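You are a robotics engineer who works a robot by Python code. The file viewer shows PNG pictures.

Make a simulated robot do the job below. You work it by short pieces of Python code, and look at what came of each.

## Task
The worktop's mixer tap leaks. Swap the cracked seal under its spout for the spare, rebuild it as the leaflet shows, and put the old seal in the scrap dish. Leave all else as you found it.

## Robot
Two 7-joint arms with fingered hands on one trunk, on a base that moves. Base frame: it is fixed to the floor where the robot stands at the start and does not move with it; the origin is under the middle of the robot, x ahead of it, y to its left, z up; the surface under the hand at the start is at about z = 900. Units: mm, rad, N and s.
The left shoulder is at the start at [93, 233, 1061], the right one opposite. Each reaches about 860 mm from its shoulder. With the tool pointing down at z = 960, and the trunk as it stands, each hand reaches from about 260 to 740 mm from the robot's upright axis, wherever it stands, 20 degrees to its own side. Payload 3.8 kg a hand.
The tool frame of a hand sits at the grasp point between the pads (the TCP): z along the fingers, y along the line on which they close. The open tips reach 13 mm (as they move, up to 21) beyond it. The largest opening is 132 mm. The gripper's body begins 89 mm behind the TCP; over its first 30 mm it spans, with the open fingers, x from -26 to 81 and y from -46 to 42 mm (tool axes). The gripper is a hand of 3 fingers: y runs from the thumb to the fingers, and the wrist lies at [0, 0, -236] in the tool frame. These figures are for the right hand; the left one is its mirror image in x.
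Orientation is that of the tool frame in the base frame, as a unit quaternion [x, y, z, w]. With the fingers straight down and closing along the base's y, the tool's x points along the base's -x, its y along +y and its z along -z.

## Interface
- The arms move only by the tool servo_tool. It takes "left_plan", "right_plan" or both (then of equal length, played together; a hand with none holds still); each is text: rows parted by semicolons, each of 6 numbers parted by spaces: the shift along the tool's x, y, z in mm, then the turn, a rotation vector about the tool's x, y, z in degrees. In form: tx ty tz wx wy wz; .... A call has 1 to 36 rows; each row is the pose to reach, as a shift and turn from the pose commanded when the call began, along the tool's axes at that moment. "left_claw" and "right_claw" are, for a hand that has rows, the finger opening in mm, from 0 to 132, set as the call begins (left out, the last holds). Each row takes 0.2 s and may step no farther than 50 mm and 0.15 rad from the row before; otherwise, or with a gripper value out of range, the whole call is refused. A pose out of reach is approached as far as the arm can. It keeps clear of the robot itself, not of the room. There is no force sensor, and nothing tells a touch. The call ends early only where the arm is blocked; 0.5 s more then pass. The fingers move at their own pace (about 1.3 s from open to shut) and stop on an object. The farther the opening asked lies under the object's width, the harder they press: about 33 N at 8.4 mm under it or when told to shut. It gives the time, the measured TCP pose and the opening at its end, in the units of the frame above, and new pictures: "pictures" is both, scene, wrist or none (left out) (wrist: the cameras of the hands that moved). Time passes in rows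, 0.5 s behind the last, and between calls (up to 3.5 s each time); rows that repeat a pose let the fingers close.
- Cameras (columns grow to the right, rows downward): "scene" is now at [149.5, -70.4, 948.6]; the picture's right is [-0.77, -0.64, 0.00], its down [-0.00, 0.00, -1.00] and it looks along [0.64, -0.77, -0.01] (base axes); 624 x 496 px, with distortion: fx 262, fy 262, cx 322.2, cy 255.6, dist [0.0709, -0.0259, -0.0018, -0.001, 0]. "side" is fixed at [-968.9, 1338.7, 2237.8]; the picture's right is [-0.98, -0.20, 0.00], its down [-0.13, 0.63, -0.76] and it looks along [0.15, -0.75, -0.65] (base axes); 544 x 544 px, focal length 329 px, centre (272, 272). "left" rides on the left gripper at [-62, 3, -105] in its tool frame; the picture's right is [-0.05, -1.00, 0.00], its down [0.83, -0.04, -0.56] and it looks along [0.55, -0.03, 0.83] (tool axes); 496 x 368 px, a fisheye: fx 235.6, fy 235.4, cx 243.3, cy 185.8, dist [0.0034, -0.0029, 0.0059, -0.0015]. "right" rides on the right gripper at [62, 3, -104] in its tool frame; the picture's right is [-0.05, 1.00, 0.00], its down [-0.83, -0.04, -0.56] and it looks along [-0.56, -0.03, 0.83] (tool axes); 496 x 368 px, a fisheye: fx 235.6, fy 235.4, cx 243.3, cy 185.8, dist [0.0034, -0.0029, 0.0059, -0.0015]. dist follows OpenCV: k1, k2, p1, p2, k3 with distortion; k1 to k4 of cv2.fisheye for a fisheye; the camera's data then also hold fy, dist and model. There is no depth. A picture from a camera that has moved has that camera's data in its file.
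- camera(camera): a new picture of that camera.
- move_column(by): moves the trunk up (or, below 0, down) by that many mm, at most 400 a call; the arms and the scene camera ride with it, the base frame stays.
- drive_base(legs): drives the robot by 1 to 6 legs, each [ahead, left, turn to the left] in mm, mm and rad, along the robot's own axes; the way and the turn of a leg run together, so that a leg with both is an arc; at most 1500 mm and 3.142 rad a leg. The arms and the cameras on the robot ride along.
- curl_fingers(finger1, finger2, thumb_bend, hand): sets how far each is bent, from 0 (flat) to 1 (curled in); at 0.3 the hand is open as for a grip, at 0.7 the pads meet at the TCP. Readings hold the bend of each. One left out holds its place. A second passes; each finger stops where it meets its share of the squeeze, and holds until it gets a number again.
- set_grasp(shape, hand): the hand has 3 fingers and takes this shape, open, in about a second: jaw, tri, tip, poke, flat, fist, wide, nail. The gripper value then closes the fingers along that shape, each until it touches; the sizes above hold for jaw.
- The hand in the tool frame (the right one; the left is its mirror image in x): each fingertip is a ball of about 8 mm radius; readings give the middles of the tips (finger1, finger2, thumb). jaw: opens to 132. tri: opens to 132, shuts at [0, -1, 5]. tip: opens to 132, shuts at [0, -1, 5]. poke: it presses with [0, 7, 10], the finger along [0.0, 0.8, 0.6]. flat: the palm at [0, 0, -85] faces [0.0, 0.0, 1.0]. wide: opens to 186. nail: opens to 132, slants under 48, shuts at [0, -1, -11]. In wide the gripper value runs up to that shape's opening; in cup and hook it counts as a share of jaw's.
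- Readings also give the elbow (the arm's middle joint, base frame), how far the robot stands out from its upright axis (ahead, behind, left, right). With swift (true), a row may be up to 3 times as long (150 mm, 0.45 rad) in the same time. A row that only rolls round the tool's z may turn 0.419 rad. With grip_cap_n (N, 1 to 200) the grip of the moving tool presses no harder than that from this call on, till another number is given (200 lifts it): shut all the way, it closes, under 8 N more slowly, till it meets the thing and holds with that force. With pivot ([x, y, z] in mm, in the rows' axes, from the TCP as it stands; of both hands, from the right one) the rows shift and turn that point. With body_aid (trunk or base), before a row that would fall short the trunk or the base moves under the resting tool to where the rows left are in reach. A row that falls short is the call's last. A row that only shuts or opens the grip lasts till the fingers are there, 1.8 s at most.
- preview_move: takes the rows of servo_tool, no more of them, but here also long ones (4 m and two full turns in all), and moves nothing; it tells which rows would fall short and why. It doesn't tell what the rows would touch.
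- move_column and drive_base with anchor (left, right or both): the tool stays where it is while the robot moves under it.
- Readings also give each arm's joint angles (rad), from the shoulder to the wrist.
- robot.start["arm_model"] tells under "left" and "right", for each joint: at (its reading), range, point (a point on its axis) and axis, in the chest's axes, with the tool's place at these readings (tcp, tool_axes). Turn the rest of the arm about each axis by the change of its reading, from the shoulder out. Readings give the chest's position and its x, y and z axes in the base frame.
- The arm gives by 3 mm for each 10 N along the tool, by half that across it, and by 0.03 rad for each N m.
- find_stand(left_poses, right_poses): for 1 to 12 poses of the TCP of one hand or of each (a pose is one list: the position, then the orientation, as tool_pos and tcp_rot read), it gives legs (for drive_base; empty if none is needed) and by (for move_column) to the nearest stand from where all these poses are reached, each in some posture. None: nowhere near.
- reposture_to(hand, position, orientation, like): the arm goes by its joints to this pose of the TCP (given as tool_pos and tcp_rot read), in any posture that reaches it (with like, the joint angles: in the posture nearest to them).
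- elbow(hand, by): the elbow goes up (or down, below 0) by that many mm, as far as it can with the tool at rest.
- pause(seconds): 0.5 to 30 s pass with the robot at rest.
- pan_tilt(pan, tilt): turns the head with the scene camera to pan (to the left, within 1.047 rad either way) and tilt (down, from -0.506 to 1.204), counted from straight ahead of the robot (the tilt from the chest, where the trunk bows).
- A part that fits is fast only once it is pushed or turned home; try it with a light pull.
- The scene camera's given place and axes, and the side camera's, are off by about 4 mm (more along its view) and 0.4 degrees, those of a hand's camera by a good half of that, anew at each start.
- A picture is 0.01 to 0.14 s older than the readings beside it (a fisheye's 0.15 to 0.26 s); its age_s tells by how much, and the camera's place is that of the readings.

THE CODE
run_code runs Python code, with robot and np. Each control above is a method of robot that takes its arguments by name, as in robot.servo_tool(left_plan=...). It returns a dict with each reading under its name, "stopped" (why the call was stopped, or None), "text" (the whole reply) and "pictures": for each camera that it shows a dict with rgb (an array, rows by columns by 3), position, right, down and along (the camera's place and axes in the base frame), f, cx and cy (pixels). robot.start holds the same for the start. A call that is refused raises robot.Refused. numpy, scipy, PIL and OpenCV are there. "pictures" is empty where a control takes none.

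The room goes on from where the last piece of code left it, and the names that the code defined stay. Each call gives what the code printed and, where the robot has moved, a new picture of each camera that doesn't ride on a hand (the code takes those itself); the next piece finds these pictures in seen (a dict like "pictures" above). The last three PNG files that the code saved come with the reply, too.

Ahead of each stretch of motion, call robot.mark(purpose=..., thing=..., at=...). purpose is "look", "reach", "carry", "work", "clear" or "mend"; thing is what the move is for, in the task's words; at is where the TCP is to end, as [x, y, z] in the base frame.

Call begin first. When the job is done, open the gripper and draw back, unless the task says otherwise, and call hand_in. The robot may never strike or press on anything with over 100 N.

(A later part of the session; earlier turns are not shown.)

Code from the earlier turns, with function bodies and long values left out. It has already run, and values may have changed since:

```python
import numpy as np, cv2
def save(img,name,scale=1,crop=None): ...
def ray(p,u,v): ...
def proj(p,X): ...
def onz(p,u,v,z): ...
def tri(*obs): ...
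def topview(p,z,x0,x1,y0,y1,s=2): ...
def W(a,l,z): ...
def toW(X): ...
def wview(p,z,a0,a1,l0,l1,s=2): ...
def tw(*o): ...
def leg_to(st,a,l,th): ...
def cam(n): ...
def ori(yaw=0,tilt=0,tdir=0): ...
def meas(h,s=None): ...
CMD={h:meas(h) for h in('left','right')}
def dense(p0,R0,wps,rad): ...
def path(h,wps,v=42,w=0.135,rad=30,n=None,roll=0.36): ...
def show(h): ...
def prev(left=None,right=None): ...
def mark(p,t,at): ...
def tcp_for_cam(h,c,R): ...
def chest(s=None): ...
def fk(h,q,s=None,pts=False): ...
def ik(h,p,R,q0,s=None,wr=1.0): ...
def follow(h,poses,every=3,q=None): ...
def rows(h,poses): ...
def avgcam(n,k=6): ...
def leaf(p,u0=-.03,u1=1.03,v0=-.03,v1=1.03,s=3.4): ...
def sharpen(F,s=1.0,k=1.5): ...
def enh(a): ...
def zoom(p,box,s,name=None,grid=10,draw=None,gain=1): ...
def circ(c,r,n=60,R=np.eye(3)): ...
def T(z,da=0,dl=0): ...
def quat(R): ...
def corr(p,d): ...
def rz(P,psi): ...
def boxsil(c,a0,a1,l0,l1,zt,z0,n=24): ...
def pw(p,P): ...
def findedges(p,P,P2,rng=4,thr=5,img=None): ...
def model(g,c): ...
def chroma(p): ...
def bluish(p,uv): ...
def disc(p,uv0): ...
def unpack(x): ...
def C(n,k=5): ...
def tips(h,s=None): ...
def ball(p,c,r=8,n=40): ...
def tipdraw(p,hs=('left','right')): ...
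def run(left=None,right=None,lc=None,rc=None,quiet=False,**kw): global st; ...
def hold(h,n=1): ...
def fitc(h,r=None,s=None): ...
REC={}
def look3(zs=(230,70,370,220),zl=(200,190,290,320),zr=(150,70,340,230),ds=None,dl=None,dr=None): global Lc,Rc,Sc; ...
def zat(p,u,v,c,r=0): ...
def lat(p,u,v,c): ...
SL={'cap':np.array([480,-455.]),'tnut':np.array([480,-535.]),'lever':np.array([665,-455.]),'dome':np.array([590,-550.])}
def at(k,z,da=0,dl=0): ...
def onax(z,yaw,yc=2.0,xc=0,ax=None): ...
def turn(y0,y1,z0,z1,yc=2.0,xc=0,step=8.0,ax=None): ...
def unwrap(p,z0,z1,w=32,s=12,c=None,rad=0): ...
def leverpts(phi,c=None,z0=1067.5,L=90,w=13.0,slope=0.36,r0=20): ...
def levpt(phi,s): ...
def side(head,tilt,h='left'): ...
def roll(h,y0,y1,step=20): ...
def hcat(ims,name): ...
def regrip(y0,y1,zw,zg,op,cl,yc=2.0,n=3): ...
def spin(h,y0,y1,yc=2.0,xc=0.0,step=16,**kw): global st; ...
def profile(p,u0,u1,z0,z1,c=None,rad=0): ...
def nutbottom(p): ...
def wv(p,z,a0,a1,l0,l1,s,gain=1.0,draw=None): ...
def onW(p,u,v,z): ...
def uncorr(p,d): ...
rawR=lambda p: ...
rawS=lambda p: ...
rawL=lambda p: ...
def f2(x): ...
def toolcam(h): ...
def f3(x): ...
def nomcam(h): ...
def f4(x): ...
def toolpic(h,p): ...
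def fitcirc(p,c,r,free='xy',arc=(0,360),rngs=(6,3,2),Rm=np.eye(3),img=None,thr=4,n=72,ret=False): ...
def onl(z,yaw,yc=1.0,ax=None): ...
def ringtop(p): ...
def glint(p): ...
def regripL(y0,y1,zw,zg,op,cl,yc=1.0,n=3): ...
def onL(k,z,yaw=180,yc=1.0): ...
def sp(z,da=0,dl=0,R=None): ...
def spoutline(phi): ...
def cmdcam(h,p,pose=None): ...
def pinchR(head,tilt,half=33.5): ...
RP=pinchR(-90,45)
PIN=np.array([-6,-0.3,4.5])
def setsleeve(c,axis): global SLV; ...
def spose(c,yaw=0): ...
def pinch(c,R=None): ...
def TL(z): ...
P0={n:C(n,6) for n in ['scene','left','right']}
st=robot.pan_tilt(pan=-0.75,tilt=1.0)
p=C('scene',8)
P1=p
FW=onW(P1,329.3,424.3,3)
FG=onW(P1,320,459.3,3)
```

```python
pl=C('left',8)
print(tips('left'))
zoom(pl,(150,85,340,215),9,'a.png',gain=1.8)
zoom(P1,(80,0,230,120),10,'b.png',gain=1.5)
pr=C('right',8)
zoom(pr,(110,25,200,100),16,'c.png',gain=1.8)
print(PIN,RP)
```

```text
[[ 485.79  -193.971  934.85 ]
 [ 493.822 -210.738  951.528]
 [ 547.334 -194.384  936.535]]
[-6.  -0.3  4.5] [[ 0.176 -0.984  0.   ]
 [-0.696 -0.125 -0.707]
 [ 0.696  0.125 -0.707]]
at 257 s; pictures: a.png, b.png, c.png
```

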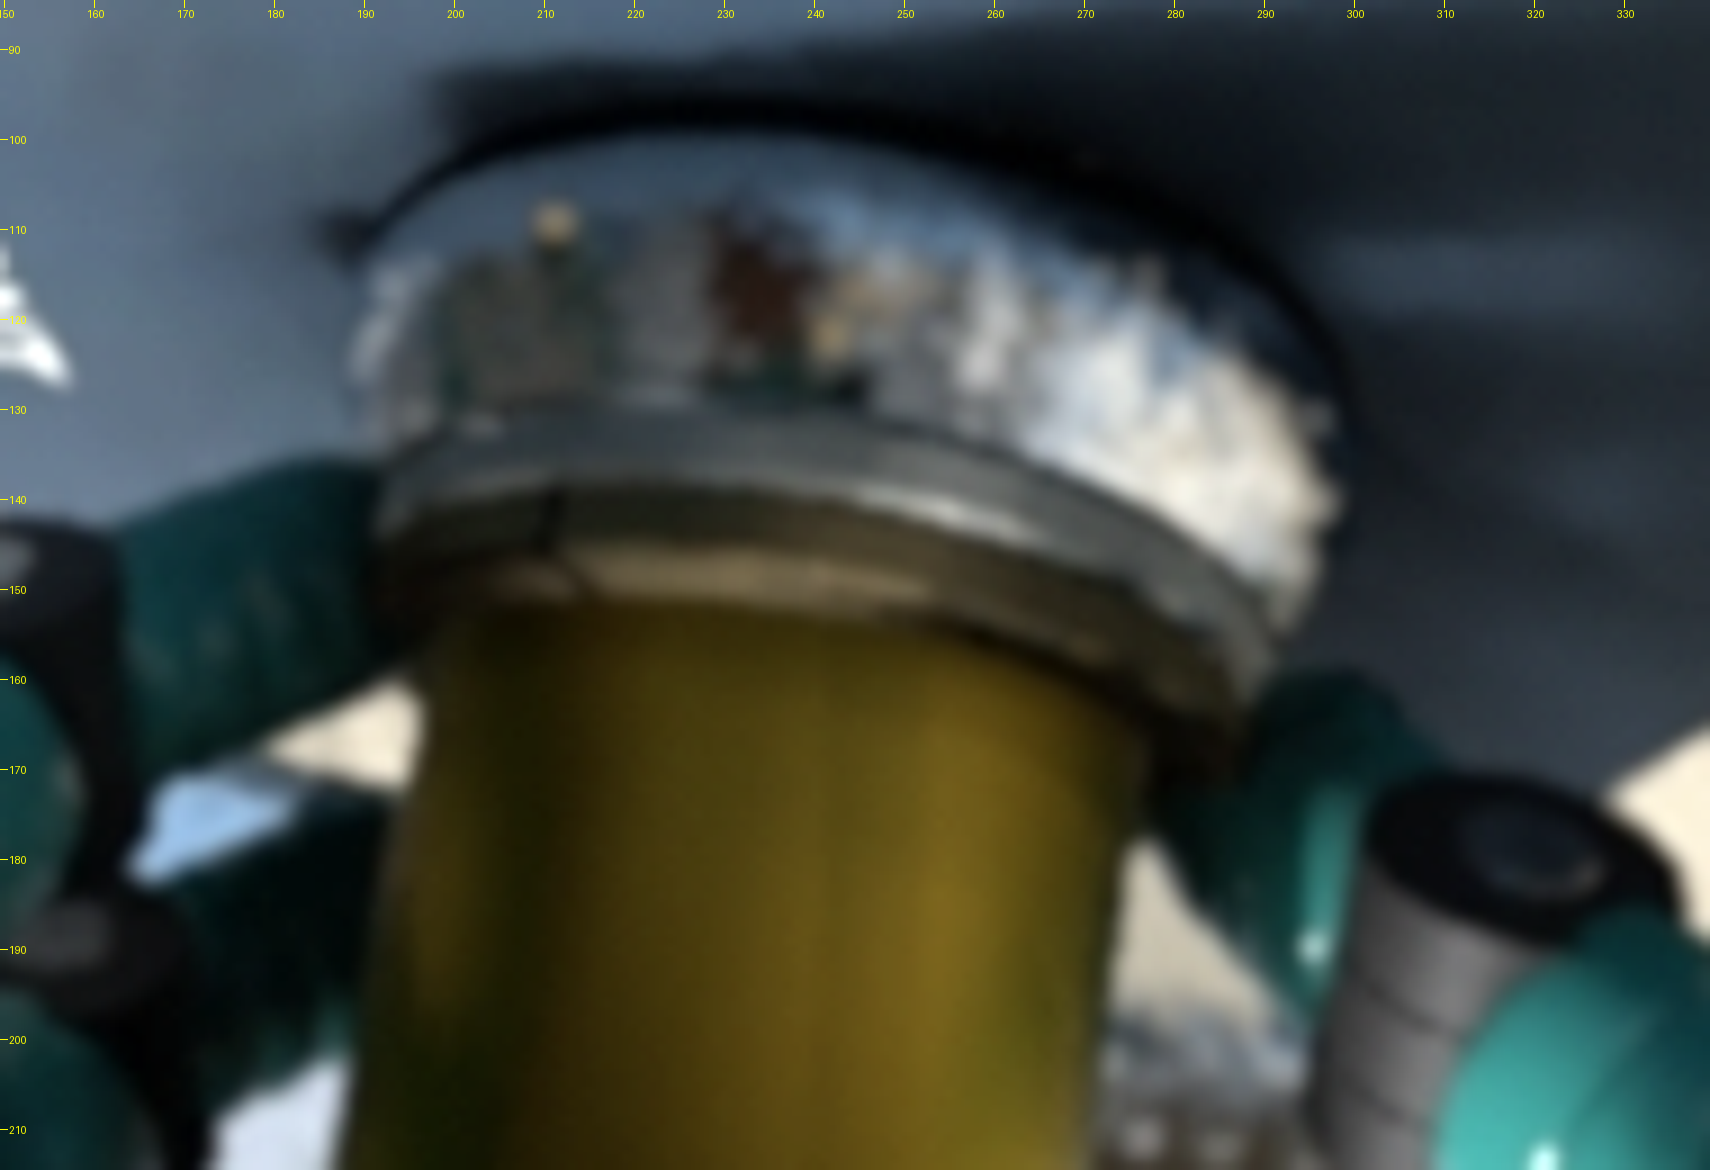

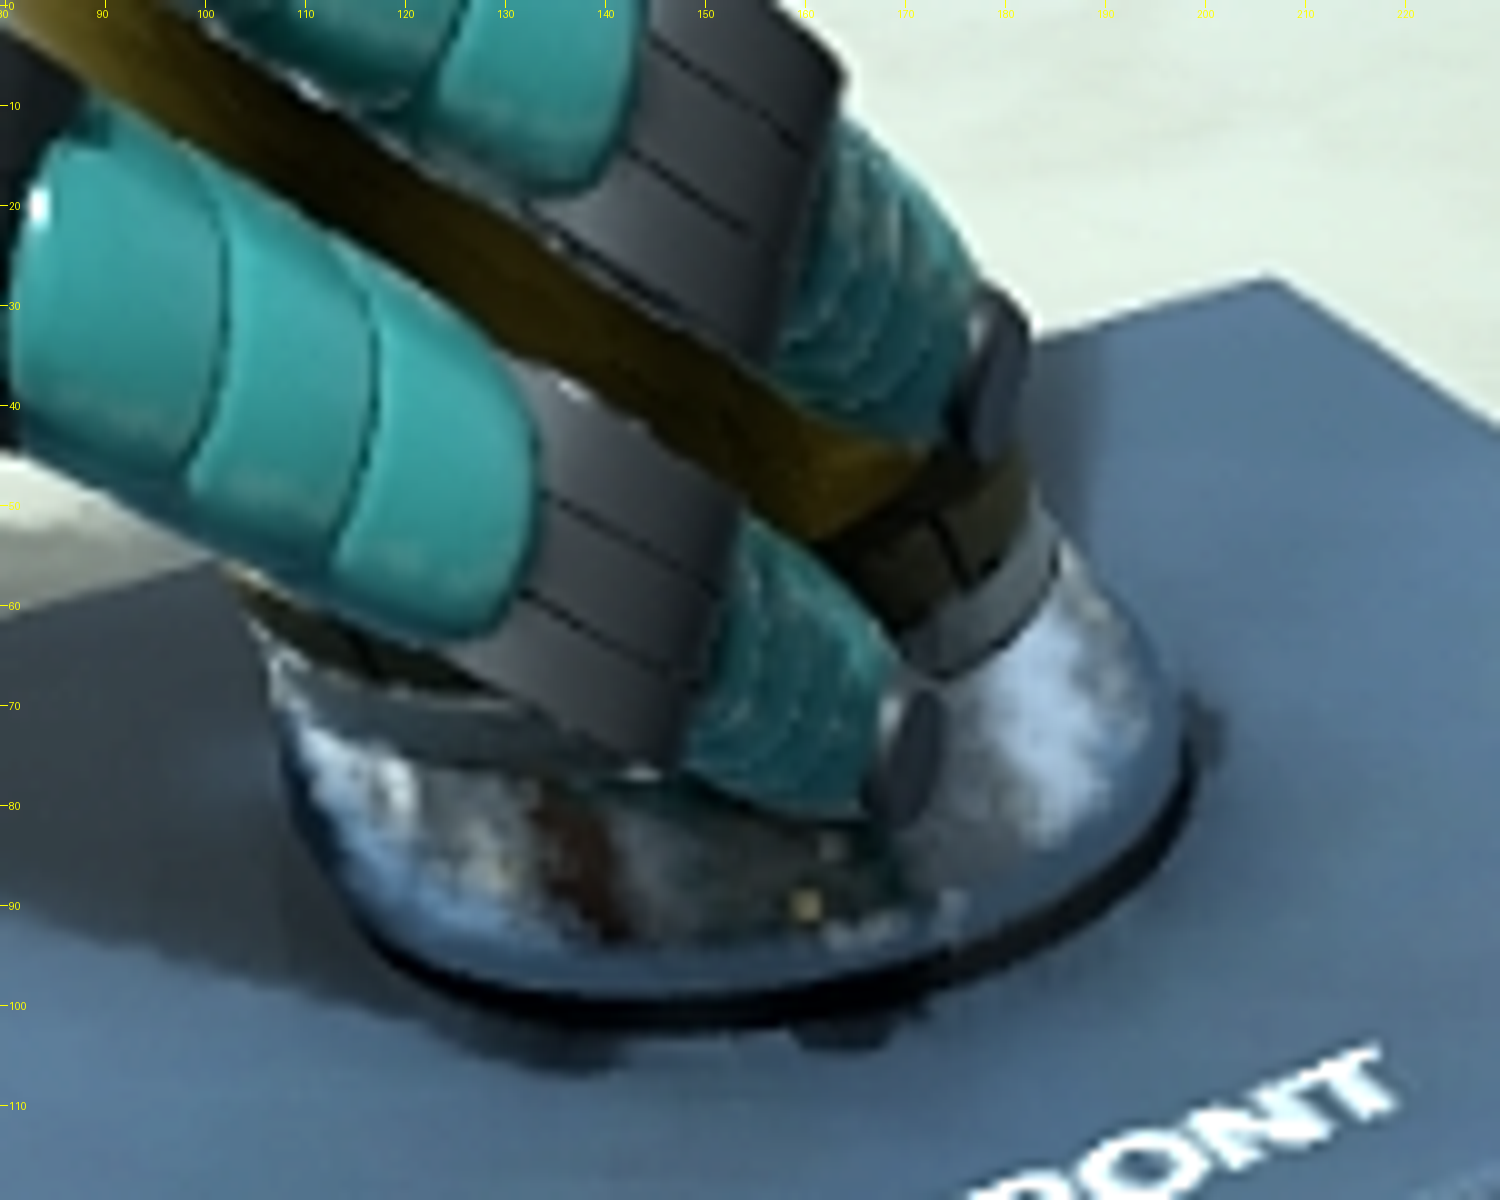

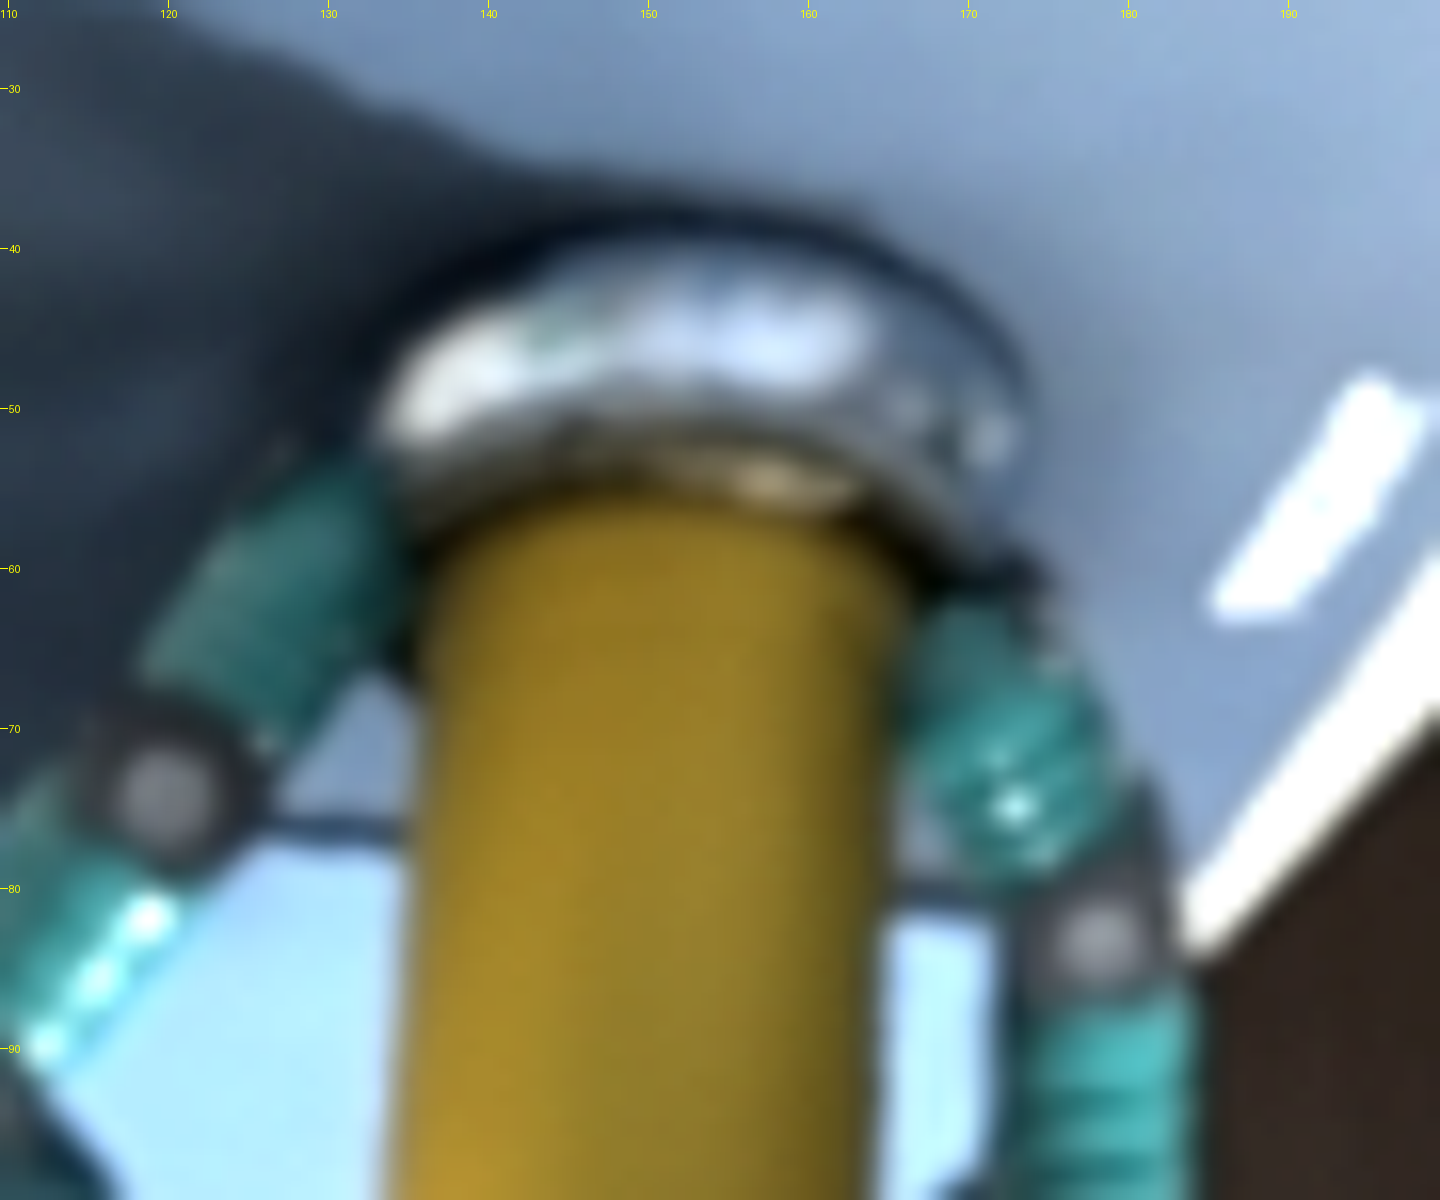

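```python
mark('carry','cracked seal',CMD['left'][0]+[0,0,12])
st=robot.pan_tilt(pan=-0.3,tilt=0.4)
p0,R0=CMD['left']
run(left=[(p0,R0),(p0+[0,0,1],R0),(p0+[0,0,4],R0),(p0+[0,0,8],R0),(p0+[0,0,12],R0)],grip_cap_n=4)
pl=C('left',6); ps=C('scene',6)
print(tips('left'))
zoom(pl,(150,65,340,215),8,'a.png',gain=1.8)
u,v=pw(ps,T(940)); zoom(ps,(int(u)-70,int(v)-50,int(u)+70,int(v)+50),10,'b.png',gain=1.5)
```

```text
t 260.3 rows 5
left pos [ 520.3 -195.   956.2] err [ 0.1 -0.8  0.8] rot err(W,deg) [-0.09  0.06  0.06] open 41.2 jaw 
   tips [[-12.0, 30.3, 6.5], [12.1, 27.2, 5.0], [-0.2, -29.4, 4.0]] J [1.443, 0.831, -1.323, 1.822, -1.379, 0.703, 1.316] elbow [ 413.  250. 1162.]
[[ 488.373 -195.067  947.063]
 [ 495.707 -210.359  964.528]
 [ 549.22  -194.005  949.535]]
at 260 s; pictures: scene, side, a.png, b.png
```

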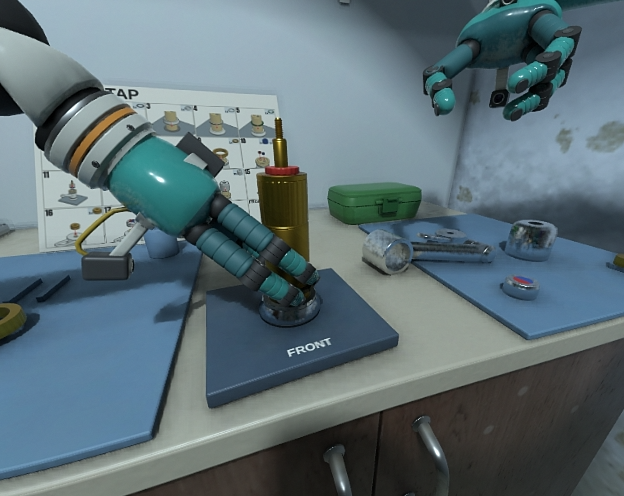

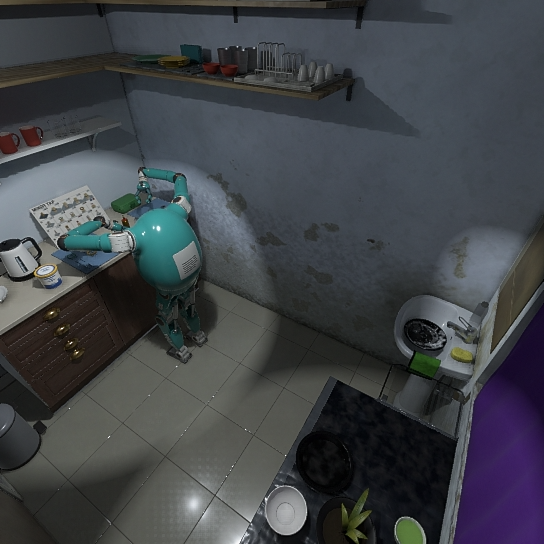

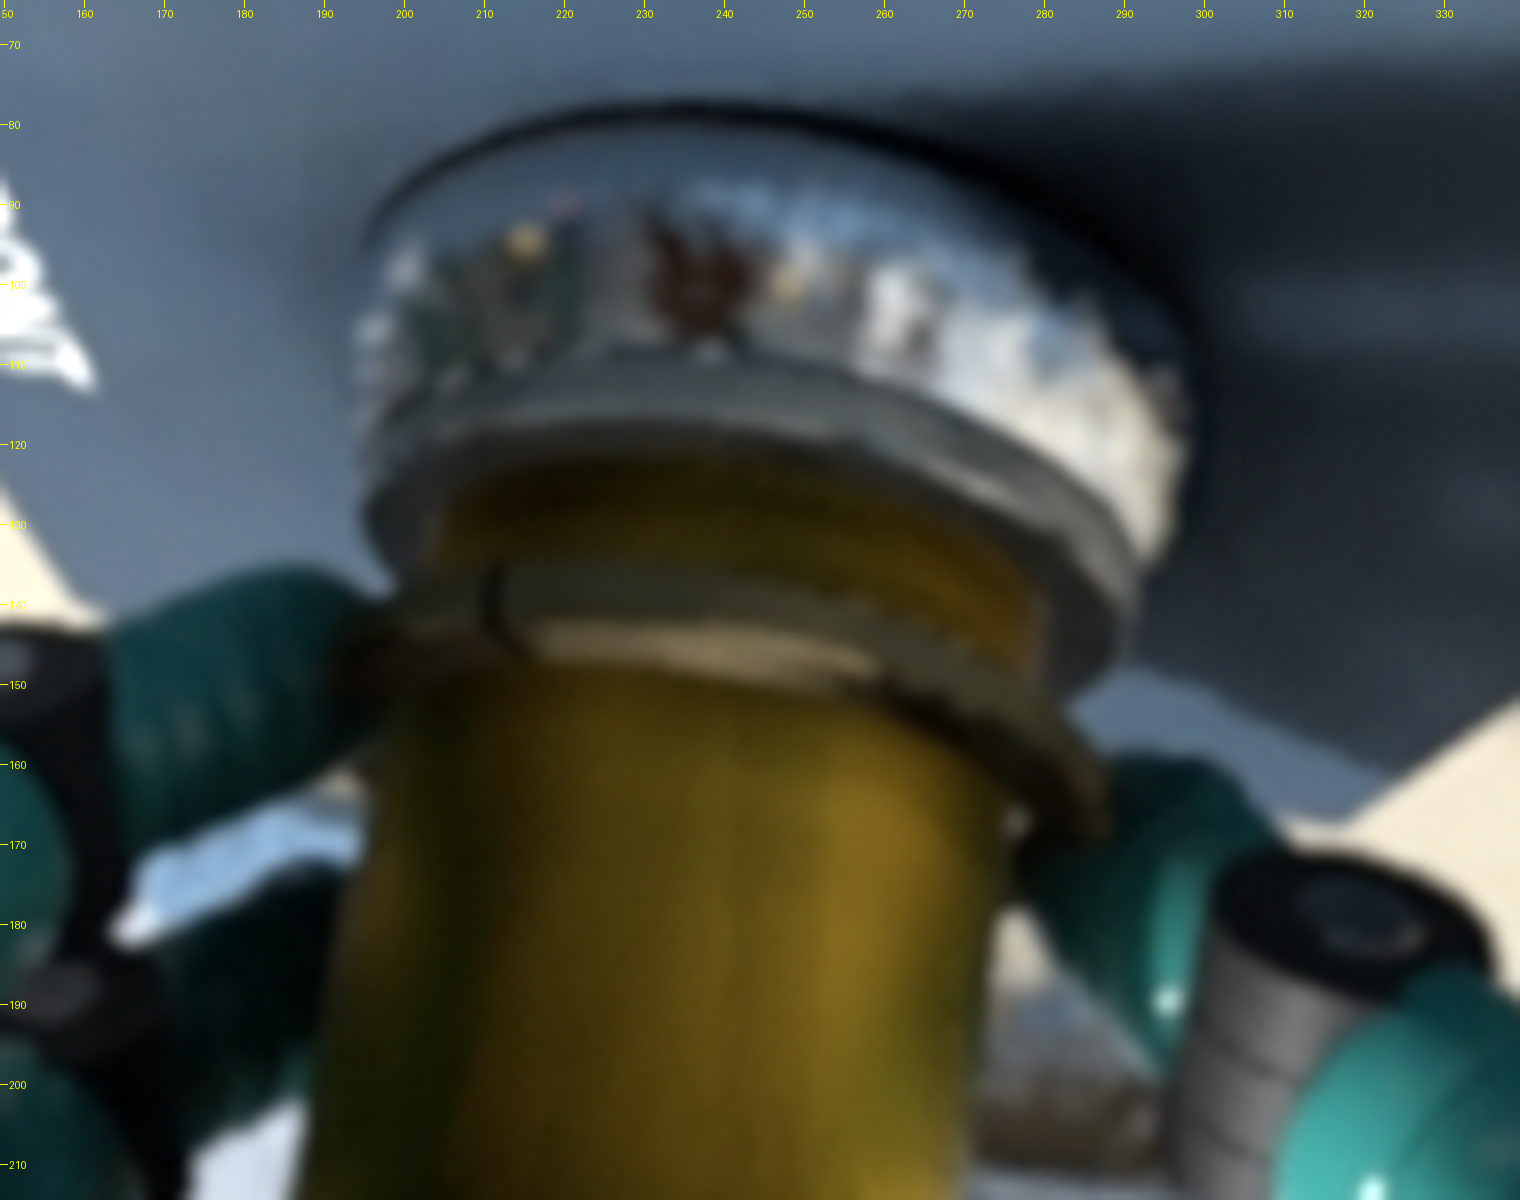

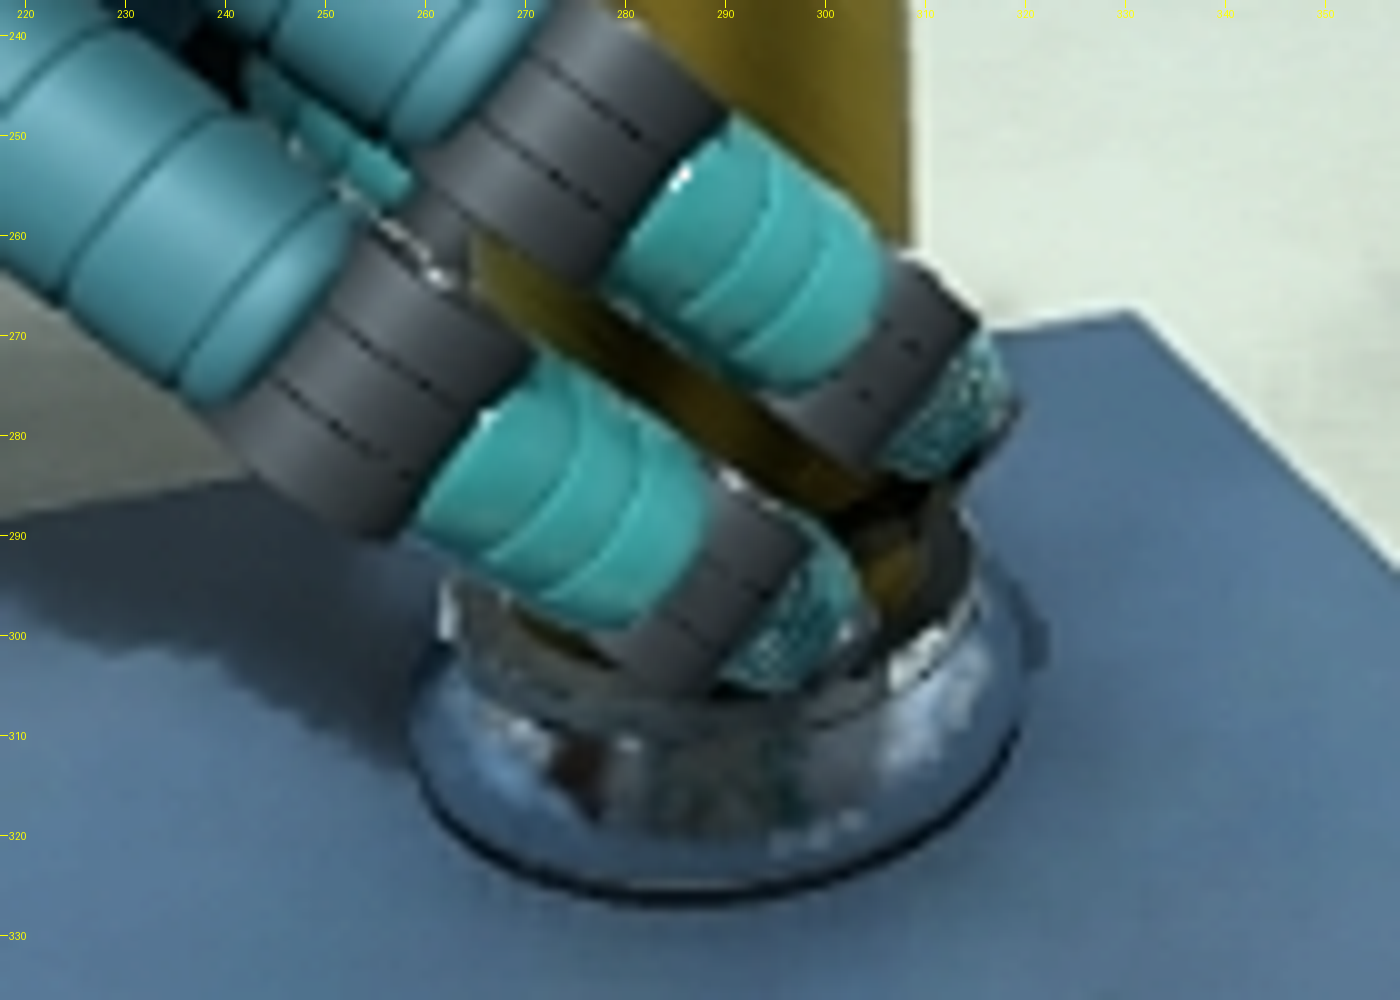

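```python
p0,R0=CMD['left']
ringT=R0.T@(TL(947.0)-p0)       # seal centre in the tool frame
print(ringT)
def rpose(c,R,off): return (np.array(c,float)-R@off,R)
RK=pinchR(-45,45)
PK=np.array([567,164.0])
pl_=path('left',[(*rpose(TL(1112),R0,ringT),22),rpose([545,-40,1112],pinchR(-70,45),ringT),rpose([PK[0],PK[1],1000],RK,ringT),(*rpose([PK[0],PK[1],935],RK,ringT),25)],v=40,rad=14)
for p,R in pl_: print(np.round(p+R@ringT,1))
prev(left=pl_); follow('left',pl_)
print(SL); print(REC.keys())
```

```text
[-6.721  2.923  5.773]
[ 516.2 -194.   957.6]
[ 516.2 -194.   979.2]
[ 516.2 -194.  1000.9]
[ 516.2 -194.  1022.5]
[ 516.2 -194.  1044.1]
[ 516.2 -194.  1065.7]
[ 516.2 -194.  1087.4]
[ 516.8 -190.8 1108.2]
[ 523.7 -153.8 1112. ]
[ 530.8 -115.5 1112. ]
[ 538.   -77.1 1112. ]
[ 544.9  -38.9 1109.9]
[ 548.8   -4.3 1092.4]
[ 552.5   29.8 1073.7]
[ 556.1   63.9 1054.9]
[ 559.8   98.  1036.2]
[ 563.5  132.2 1017.5]
[566.8 162.1 996. ]
[567.  164.  971.6]
[567.  164.  947.1]
[567. 164. 935.]
21 rows: every row is in reach
left fingertips at the last pose, as now bent (base frame): [[562.0, -56.0, 934.0], [574.0, -67.0, 951.0], [617.0, -30.0, 936.0]]
0 [ 1.46  0.84 -1.31  1.82 -1.36  0.72  1.32] 0.0 [ 410.  249. 1168.]
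3 [ 1.56  0.88 -1.24  1.84 -1.27  0.81  1.36] 0.0 [ 410.  251. 1202.]
6 [ 1.65  0.9  -1.18  1.82 -1.18  0.9   1.38] 0.0 [ 409.  249. 1235.]
9 [ 1.64  1.14 -1.14  1.94 -1.16  0.9   1.47] 0.0 [ 365.  311. 1253.]
12 [ 1.52  1.45 -1.15  2.05 -1.17  0.82  1.49] 0.0 [ 289.  376. 1256.]
15 [ 1.34  1.66 -1.21  2.08 -1.18  0.64  1.42] 0.0 [ 224.  408. 1256.]
18 [ 1.18  1.72 -1.29  2.02 -1.18  0.46  1.33] 0.0 [ 203.  416. 1248.]
20 [ 1.13  1.67 -1.33  2.   -1.23  0.39  1.31] 0.0 [ 212.  416. 1233.]
{'cap': array([ 480., -455.]), 'tnut': array([ 484., -646.]), 'lever': array([ 650., -500.]), 'dome': array([ 565., -575.]), 'rnut': array([567.,  74.]), 'old': array([477., 164.]), 'spare': array([657. , 165.5])}
dict_keys(['cap_pick', 'cap_down', 'tnut_free', 'tnut_inhand', 'tnut_down', 'lever_pick', 'lever_free', 'lever_down', 'dome_pick', 'dome_free', 'dome_down', 'rnut_free', 'rnut_up', 'rnut_down', 'spout_pick', 'spout_up', 'spout_level'])
at 260 s; pictures: scene, side
```

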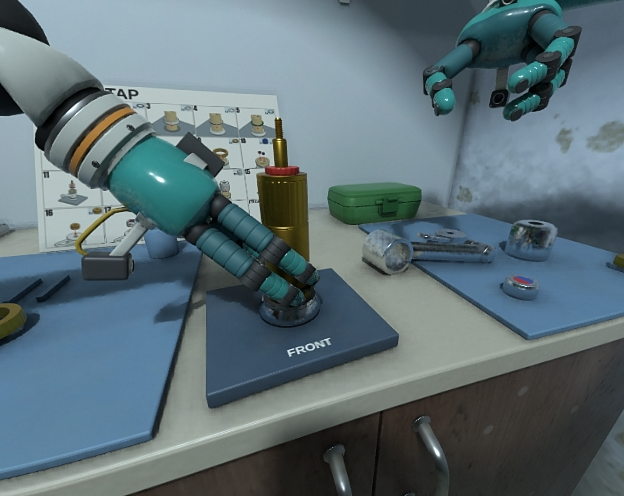

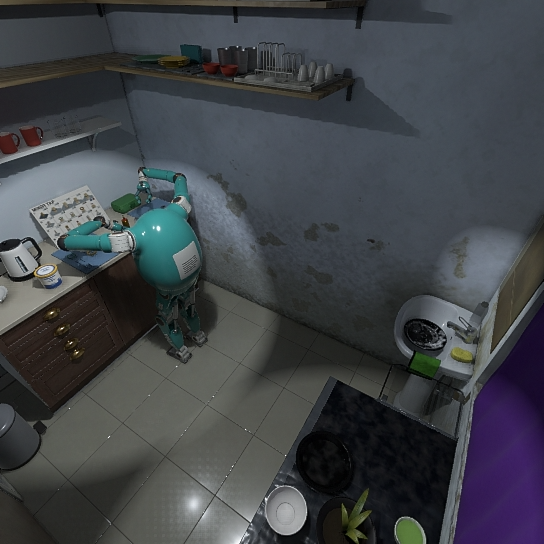

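```python
mark('carry','cracked seal',rpose([PK[0],PK[1],916],RK,ringT)[0])
run(left=path('left',[rpose(TL(1108),R0,ringT)],v=18))
pl=C('left',6); ps=C('scene',6)
print(tips('left'))
zoom(pl,(150,65,340,215),8,'a.png',gain=1.5)
u,v=pw(ps,T(1100)); zoom(ps,(int(u)-70,int(v)-50,int(u)+70,int(v)+50),10,'b.png',gain=1.5)
```

```text
t 262.7 rows 10
left pos [ 518.5 -195.2 1116.6] err [-1.8 -0.9  0.2] rot err(W,deg) [-0.09  0.06  0.06] open 40.9 jaw 
   tips [[-12.0, 30.3, 6.5], [12.1, 27.2, 5.0], [-0.2, -29.4, 4.0]] J [1.677, 0.906, -1.145, 1.813, -1.154, 0.937, 1.398] elbow [ 408.  248. 1242.]
[[ 486.512 -195.224 1107.463]
 [ 493.846 -210.516 1124.928]
 [ 547.358 -194.162 1109.935]]
at 263 s; pictures: scene, side, a.png, b.png
```

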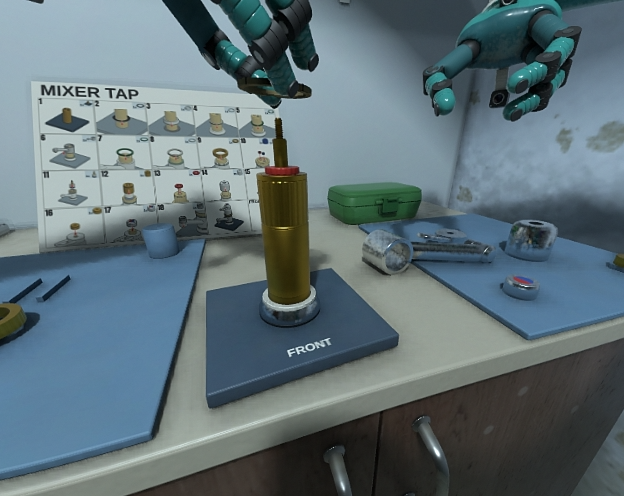

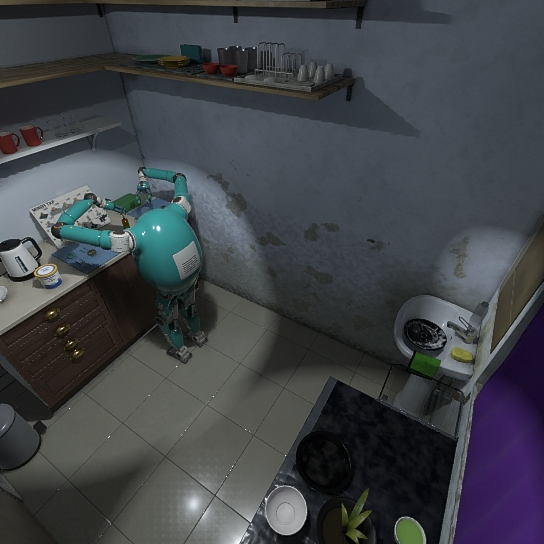

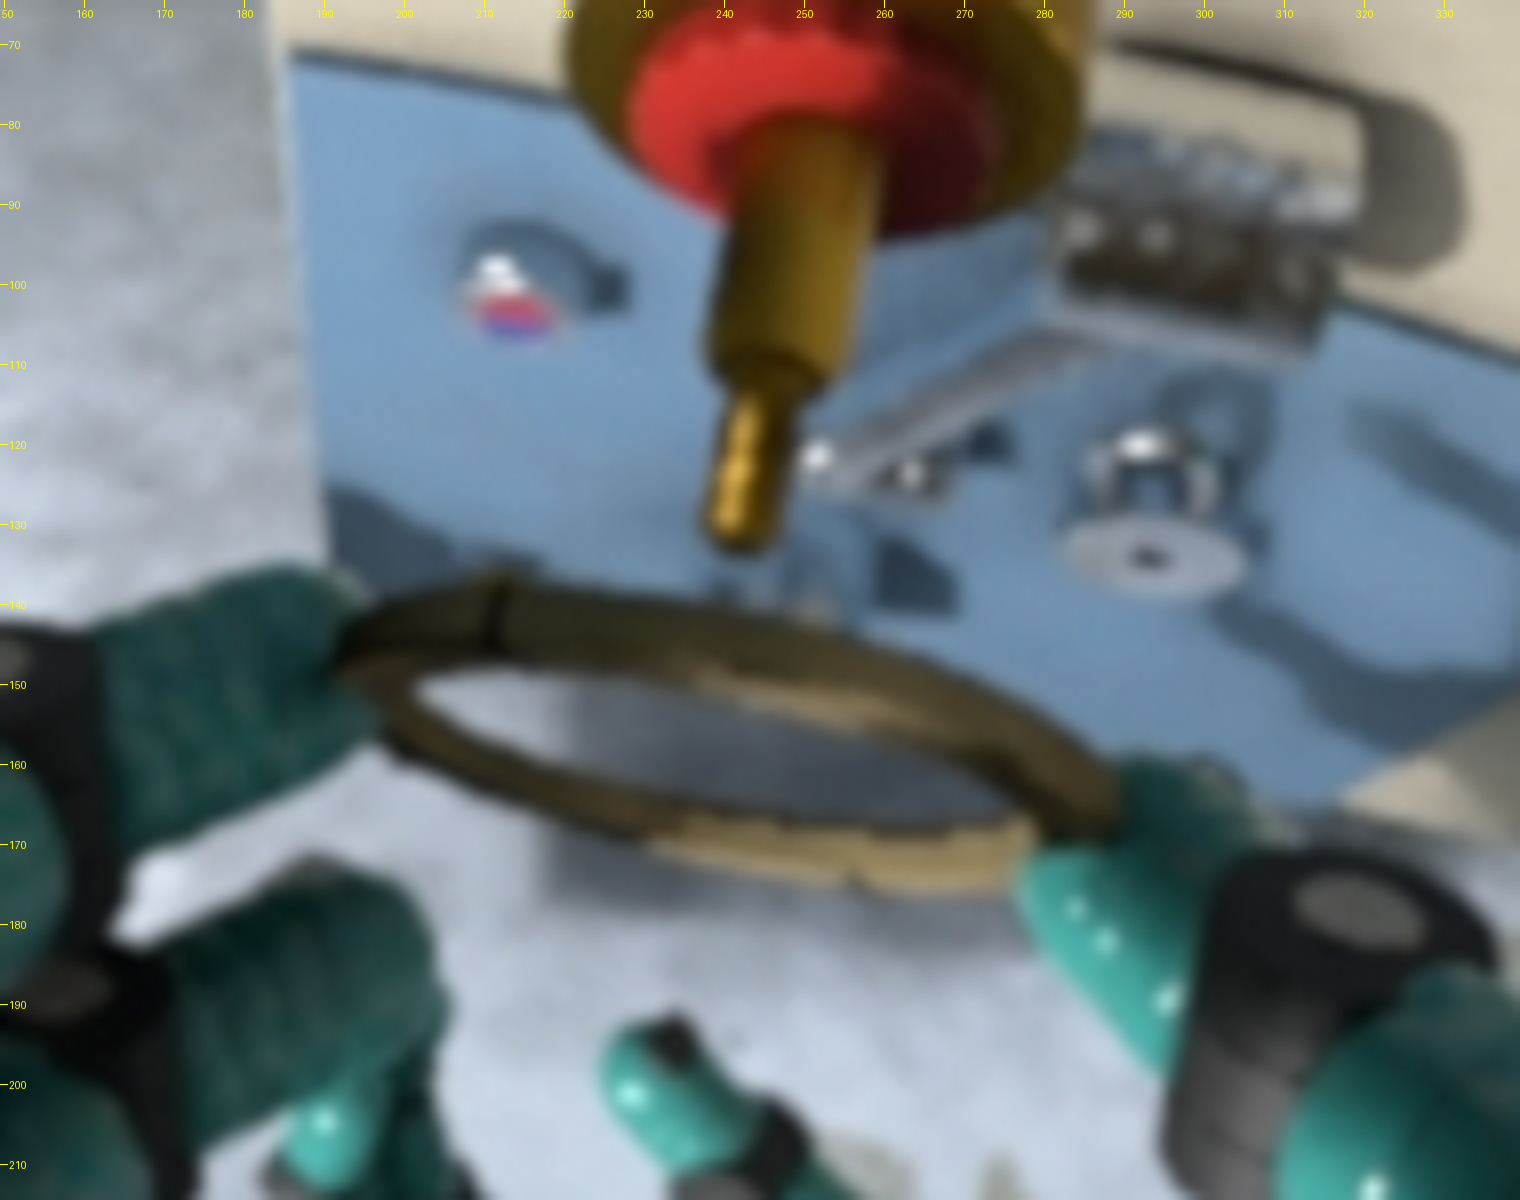

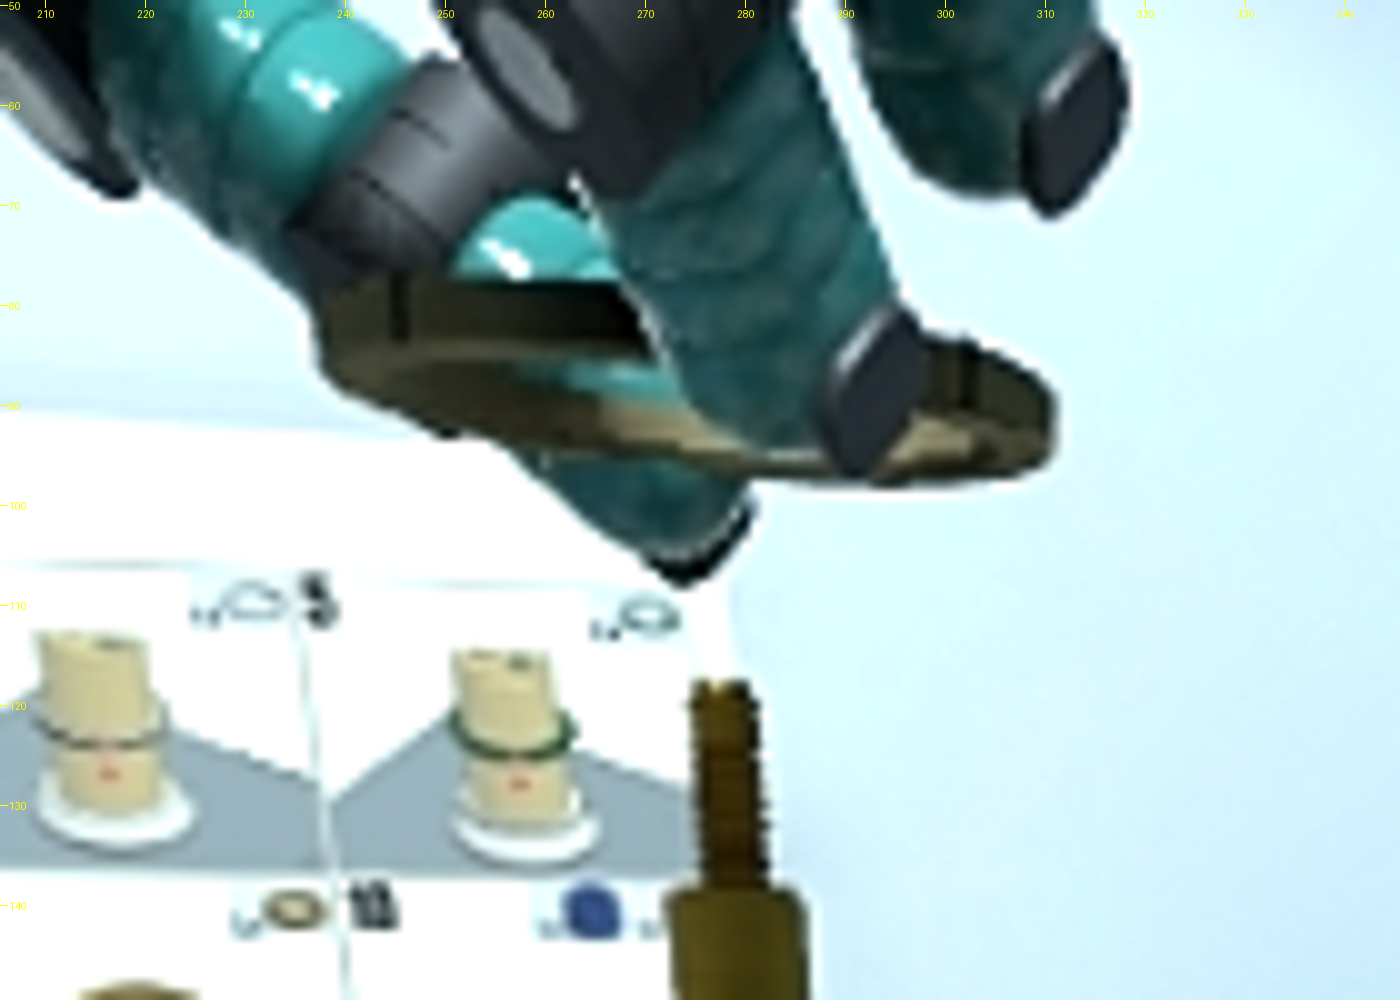

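```python
pl_=path('left',[rpose([540,-70,1105],pinchR(-74,45),ringT),rpose([PK[0],PK[1],990],RK,ringT),(*rpose([PK[0],PK[1],932],RK,ringT),25)],v=36,rad=30)
run(left=pl_)
st=robot.pan_tilt(pan=0.25,tilt=0.35)
pl=C('left',6); ps=C('scene',6)
print(tips('left'))
zoom(pl,(120,40,370,235),6,'a.png',gain=1.5)
u,v=pw(ps,[567,164,920]); zoom(ps,(max(int(u)-70,0),int(v)-50,int(u)+110,int(v)+50),10,'b.png',gain=1.5)
wv(pl,912.4,500,720,60,230,6,gain=1.4,draw=[(circ([PK[0],PK[1],0],26.5),'red'),(circ([657,165.5,0],26.5),'red')]).save('c.png')
```

```text
t 265.9 rows 14
left pos [568.6 165.6 937.4] err [-1.4 -1.1 -3. ] rot err(W,deg) [-0.14 -0.16  0.06] open 40.9 jaw 
   tips [[-12.0, 30.3, 6.5], [12.1, 27.2, 5.0], [-0.2, -29.4, 4.0]] J [1.101, 1.658, -1.321, 2.002, -1.25, 0.372, 1.323] elbow [ 210.  416. 1227.]
[[545.585 142.602 928.188]
 [561.559 136.974 945.675]
 [587.788 186.438 930.802]]
at 267 s; pictures: scene, side, a.png, b.png, c.png
```

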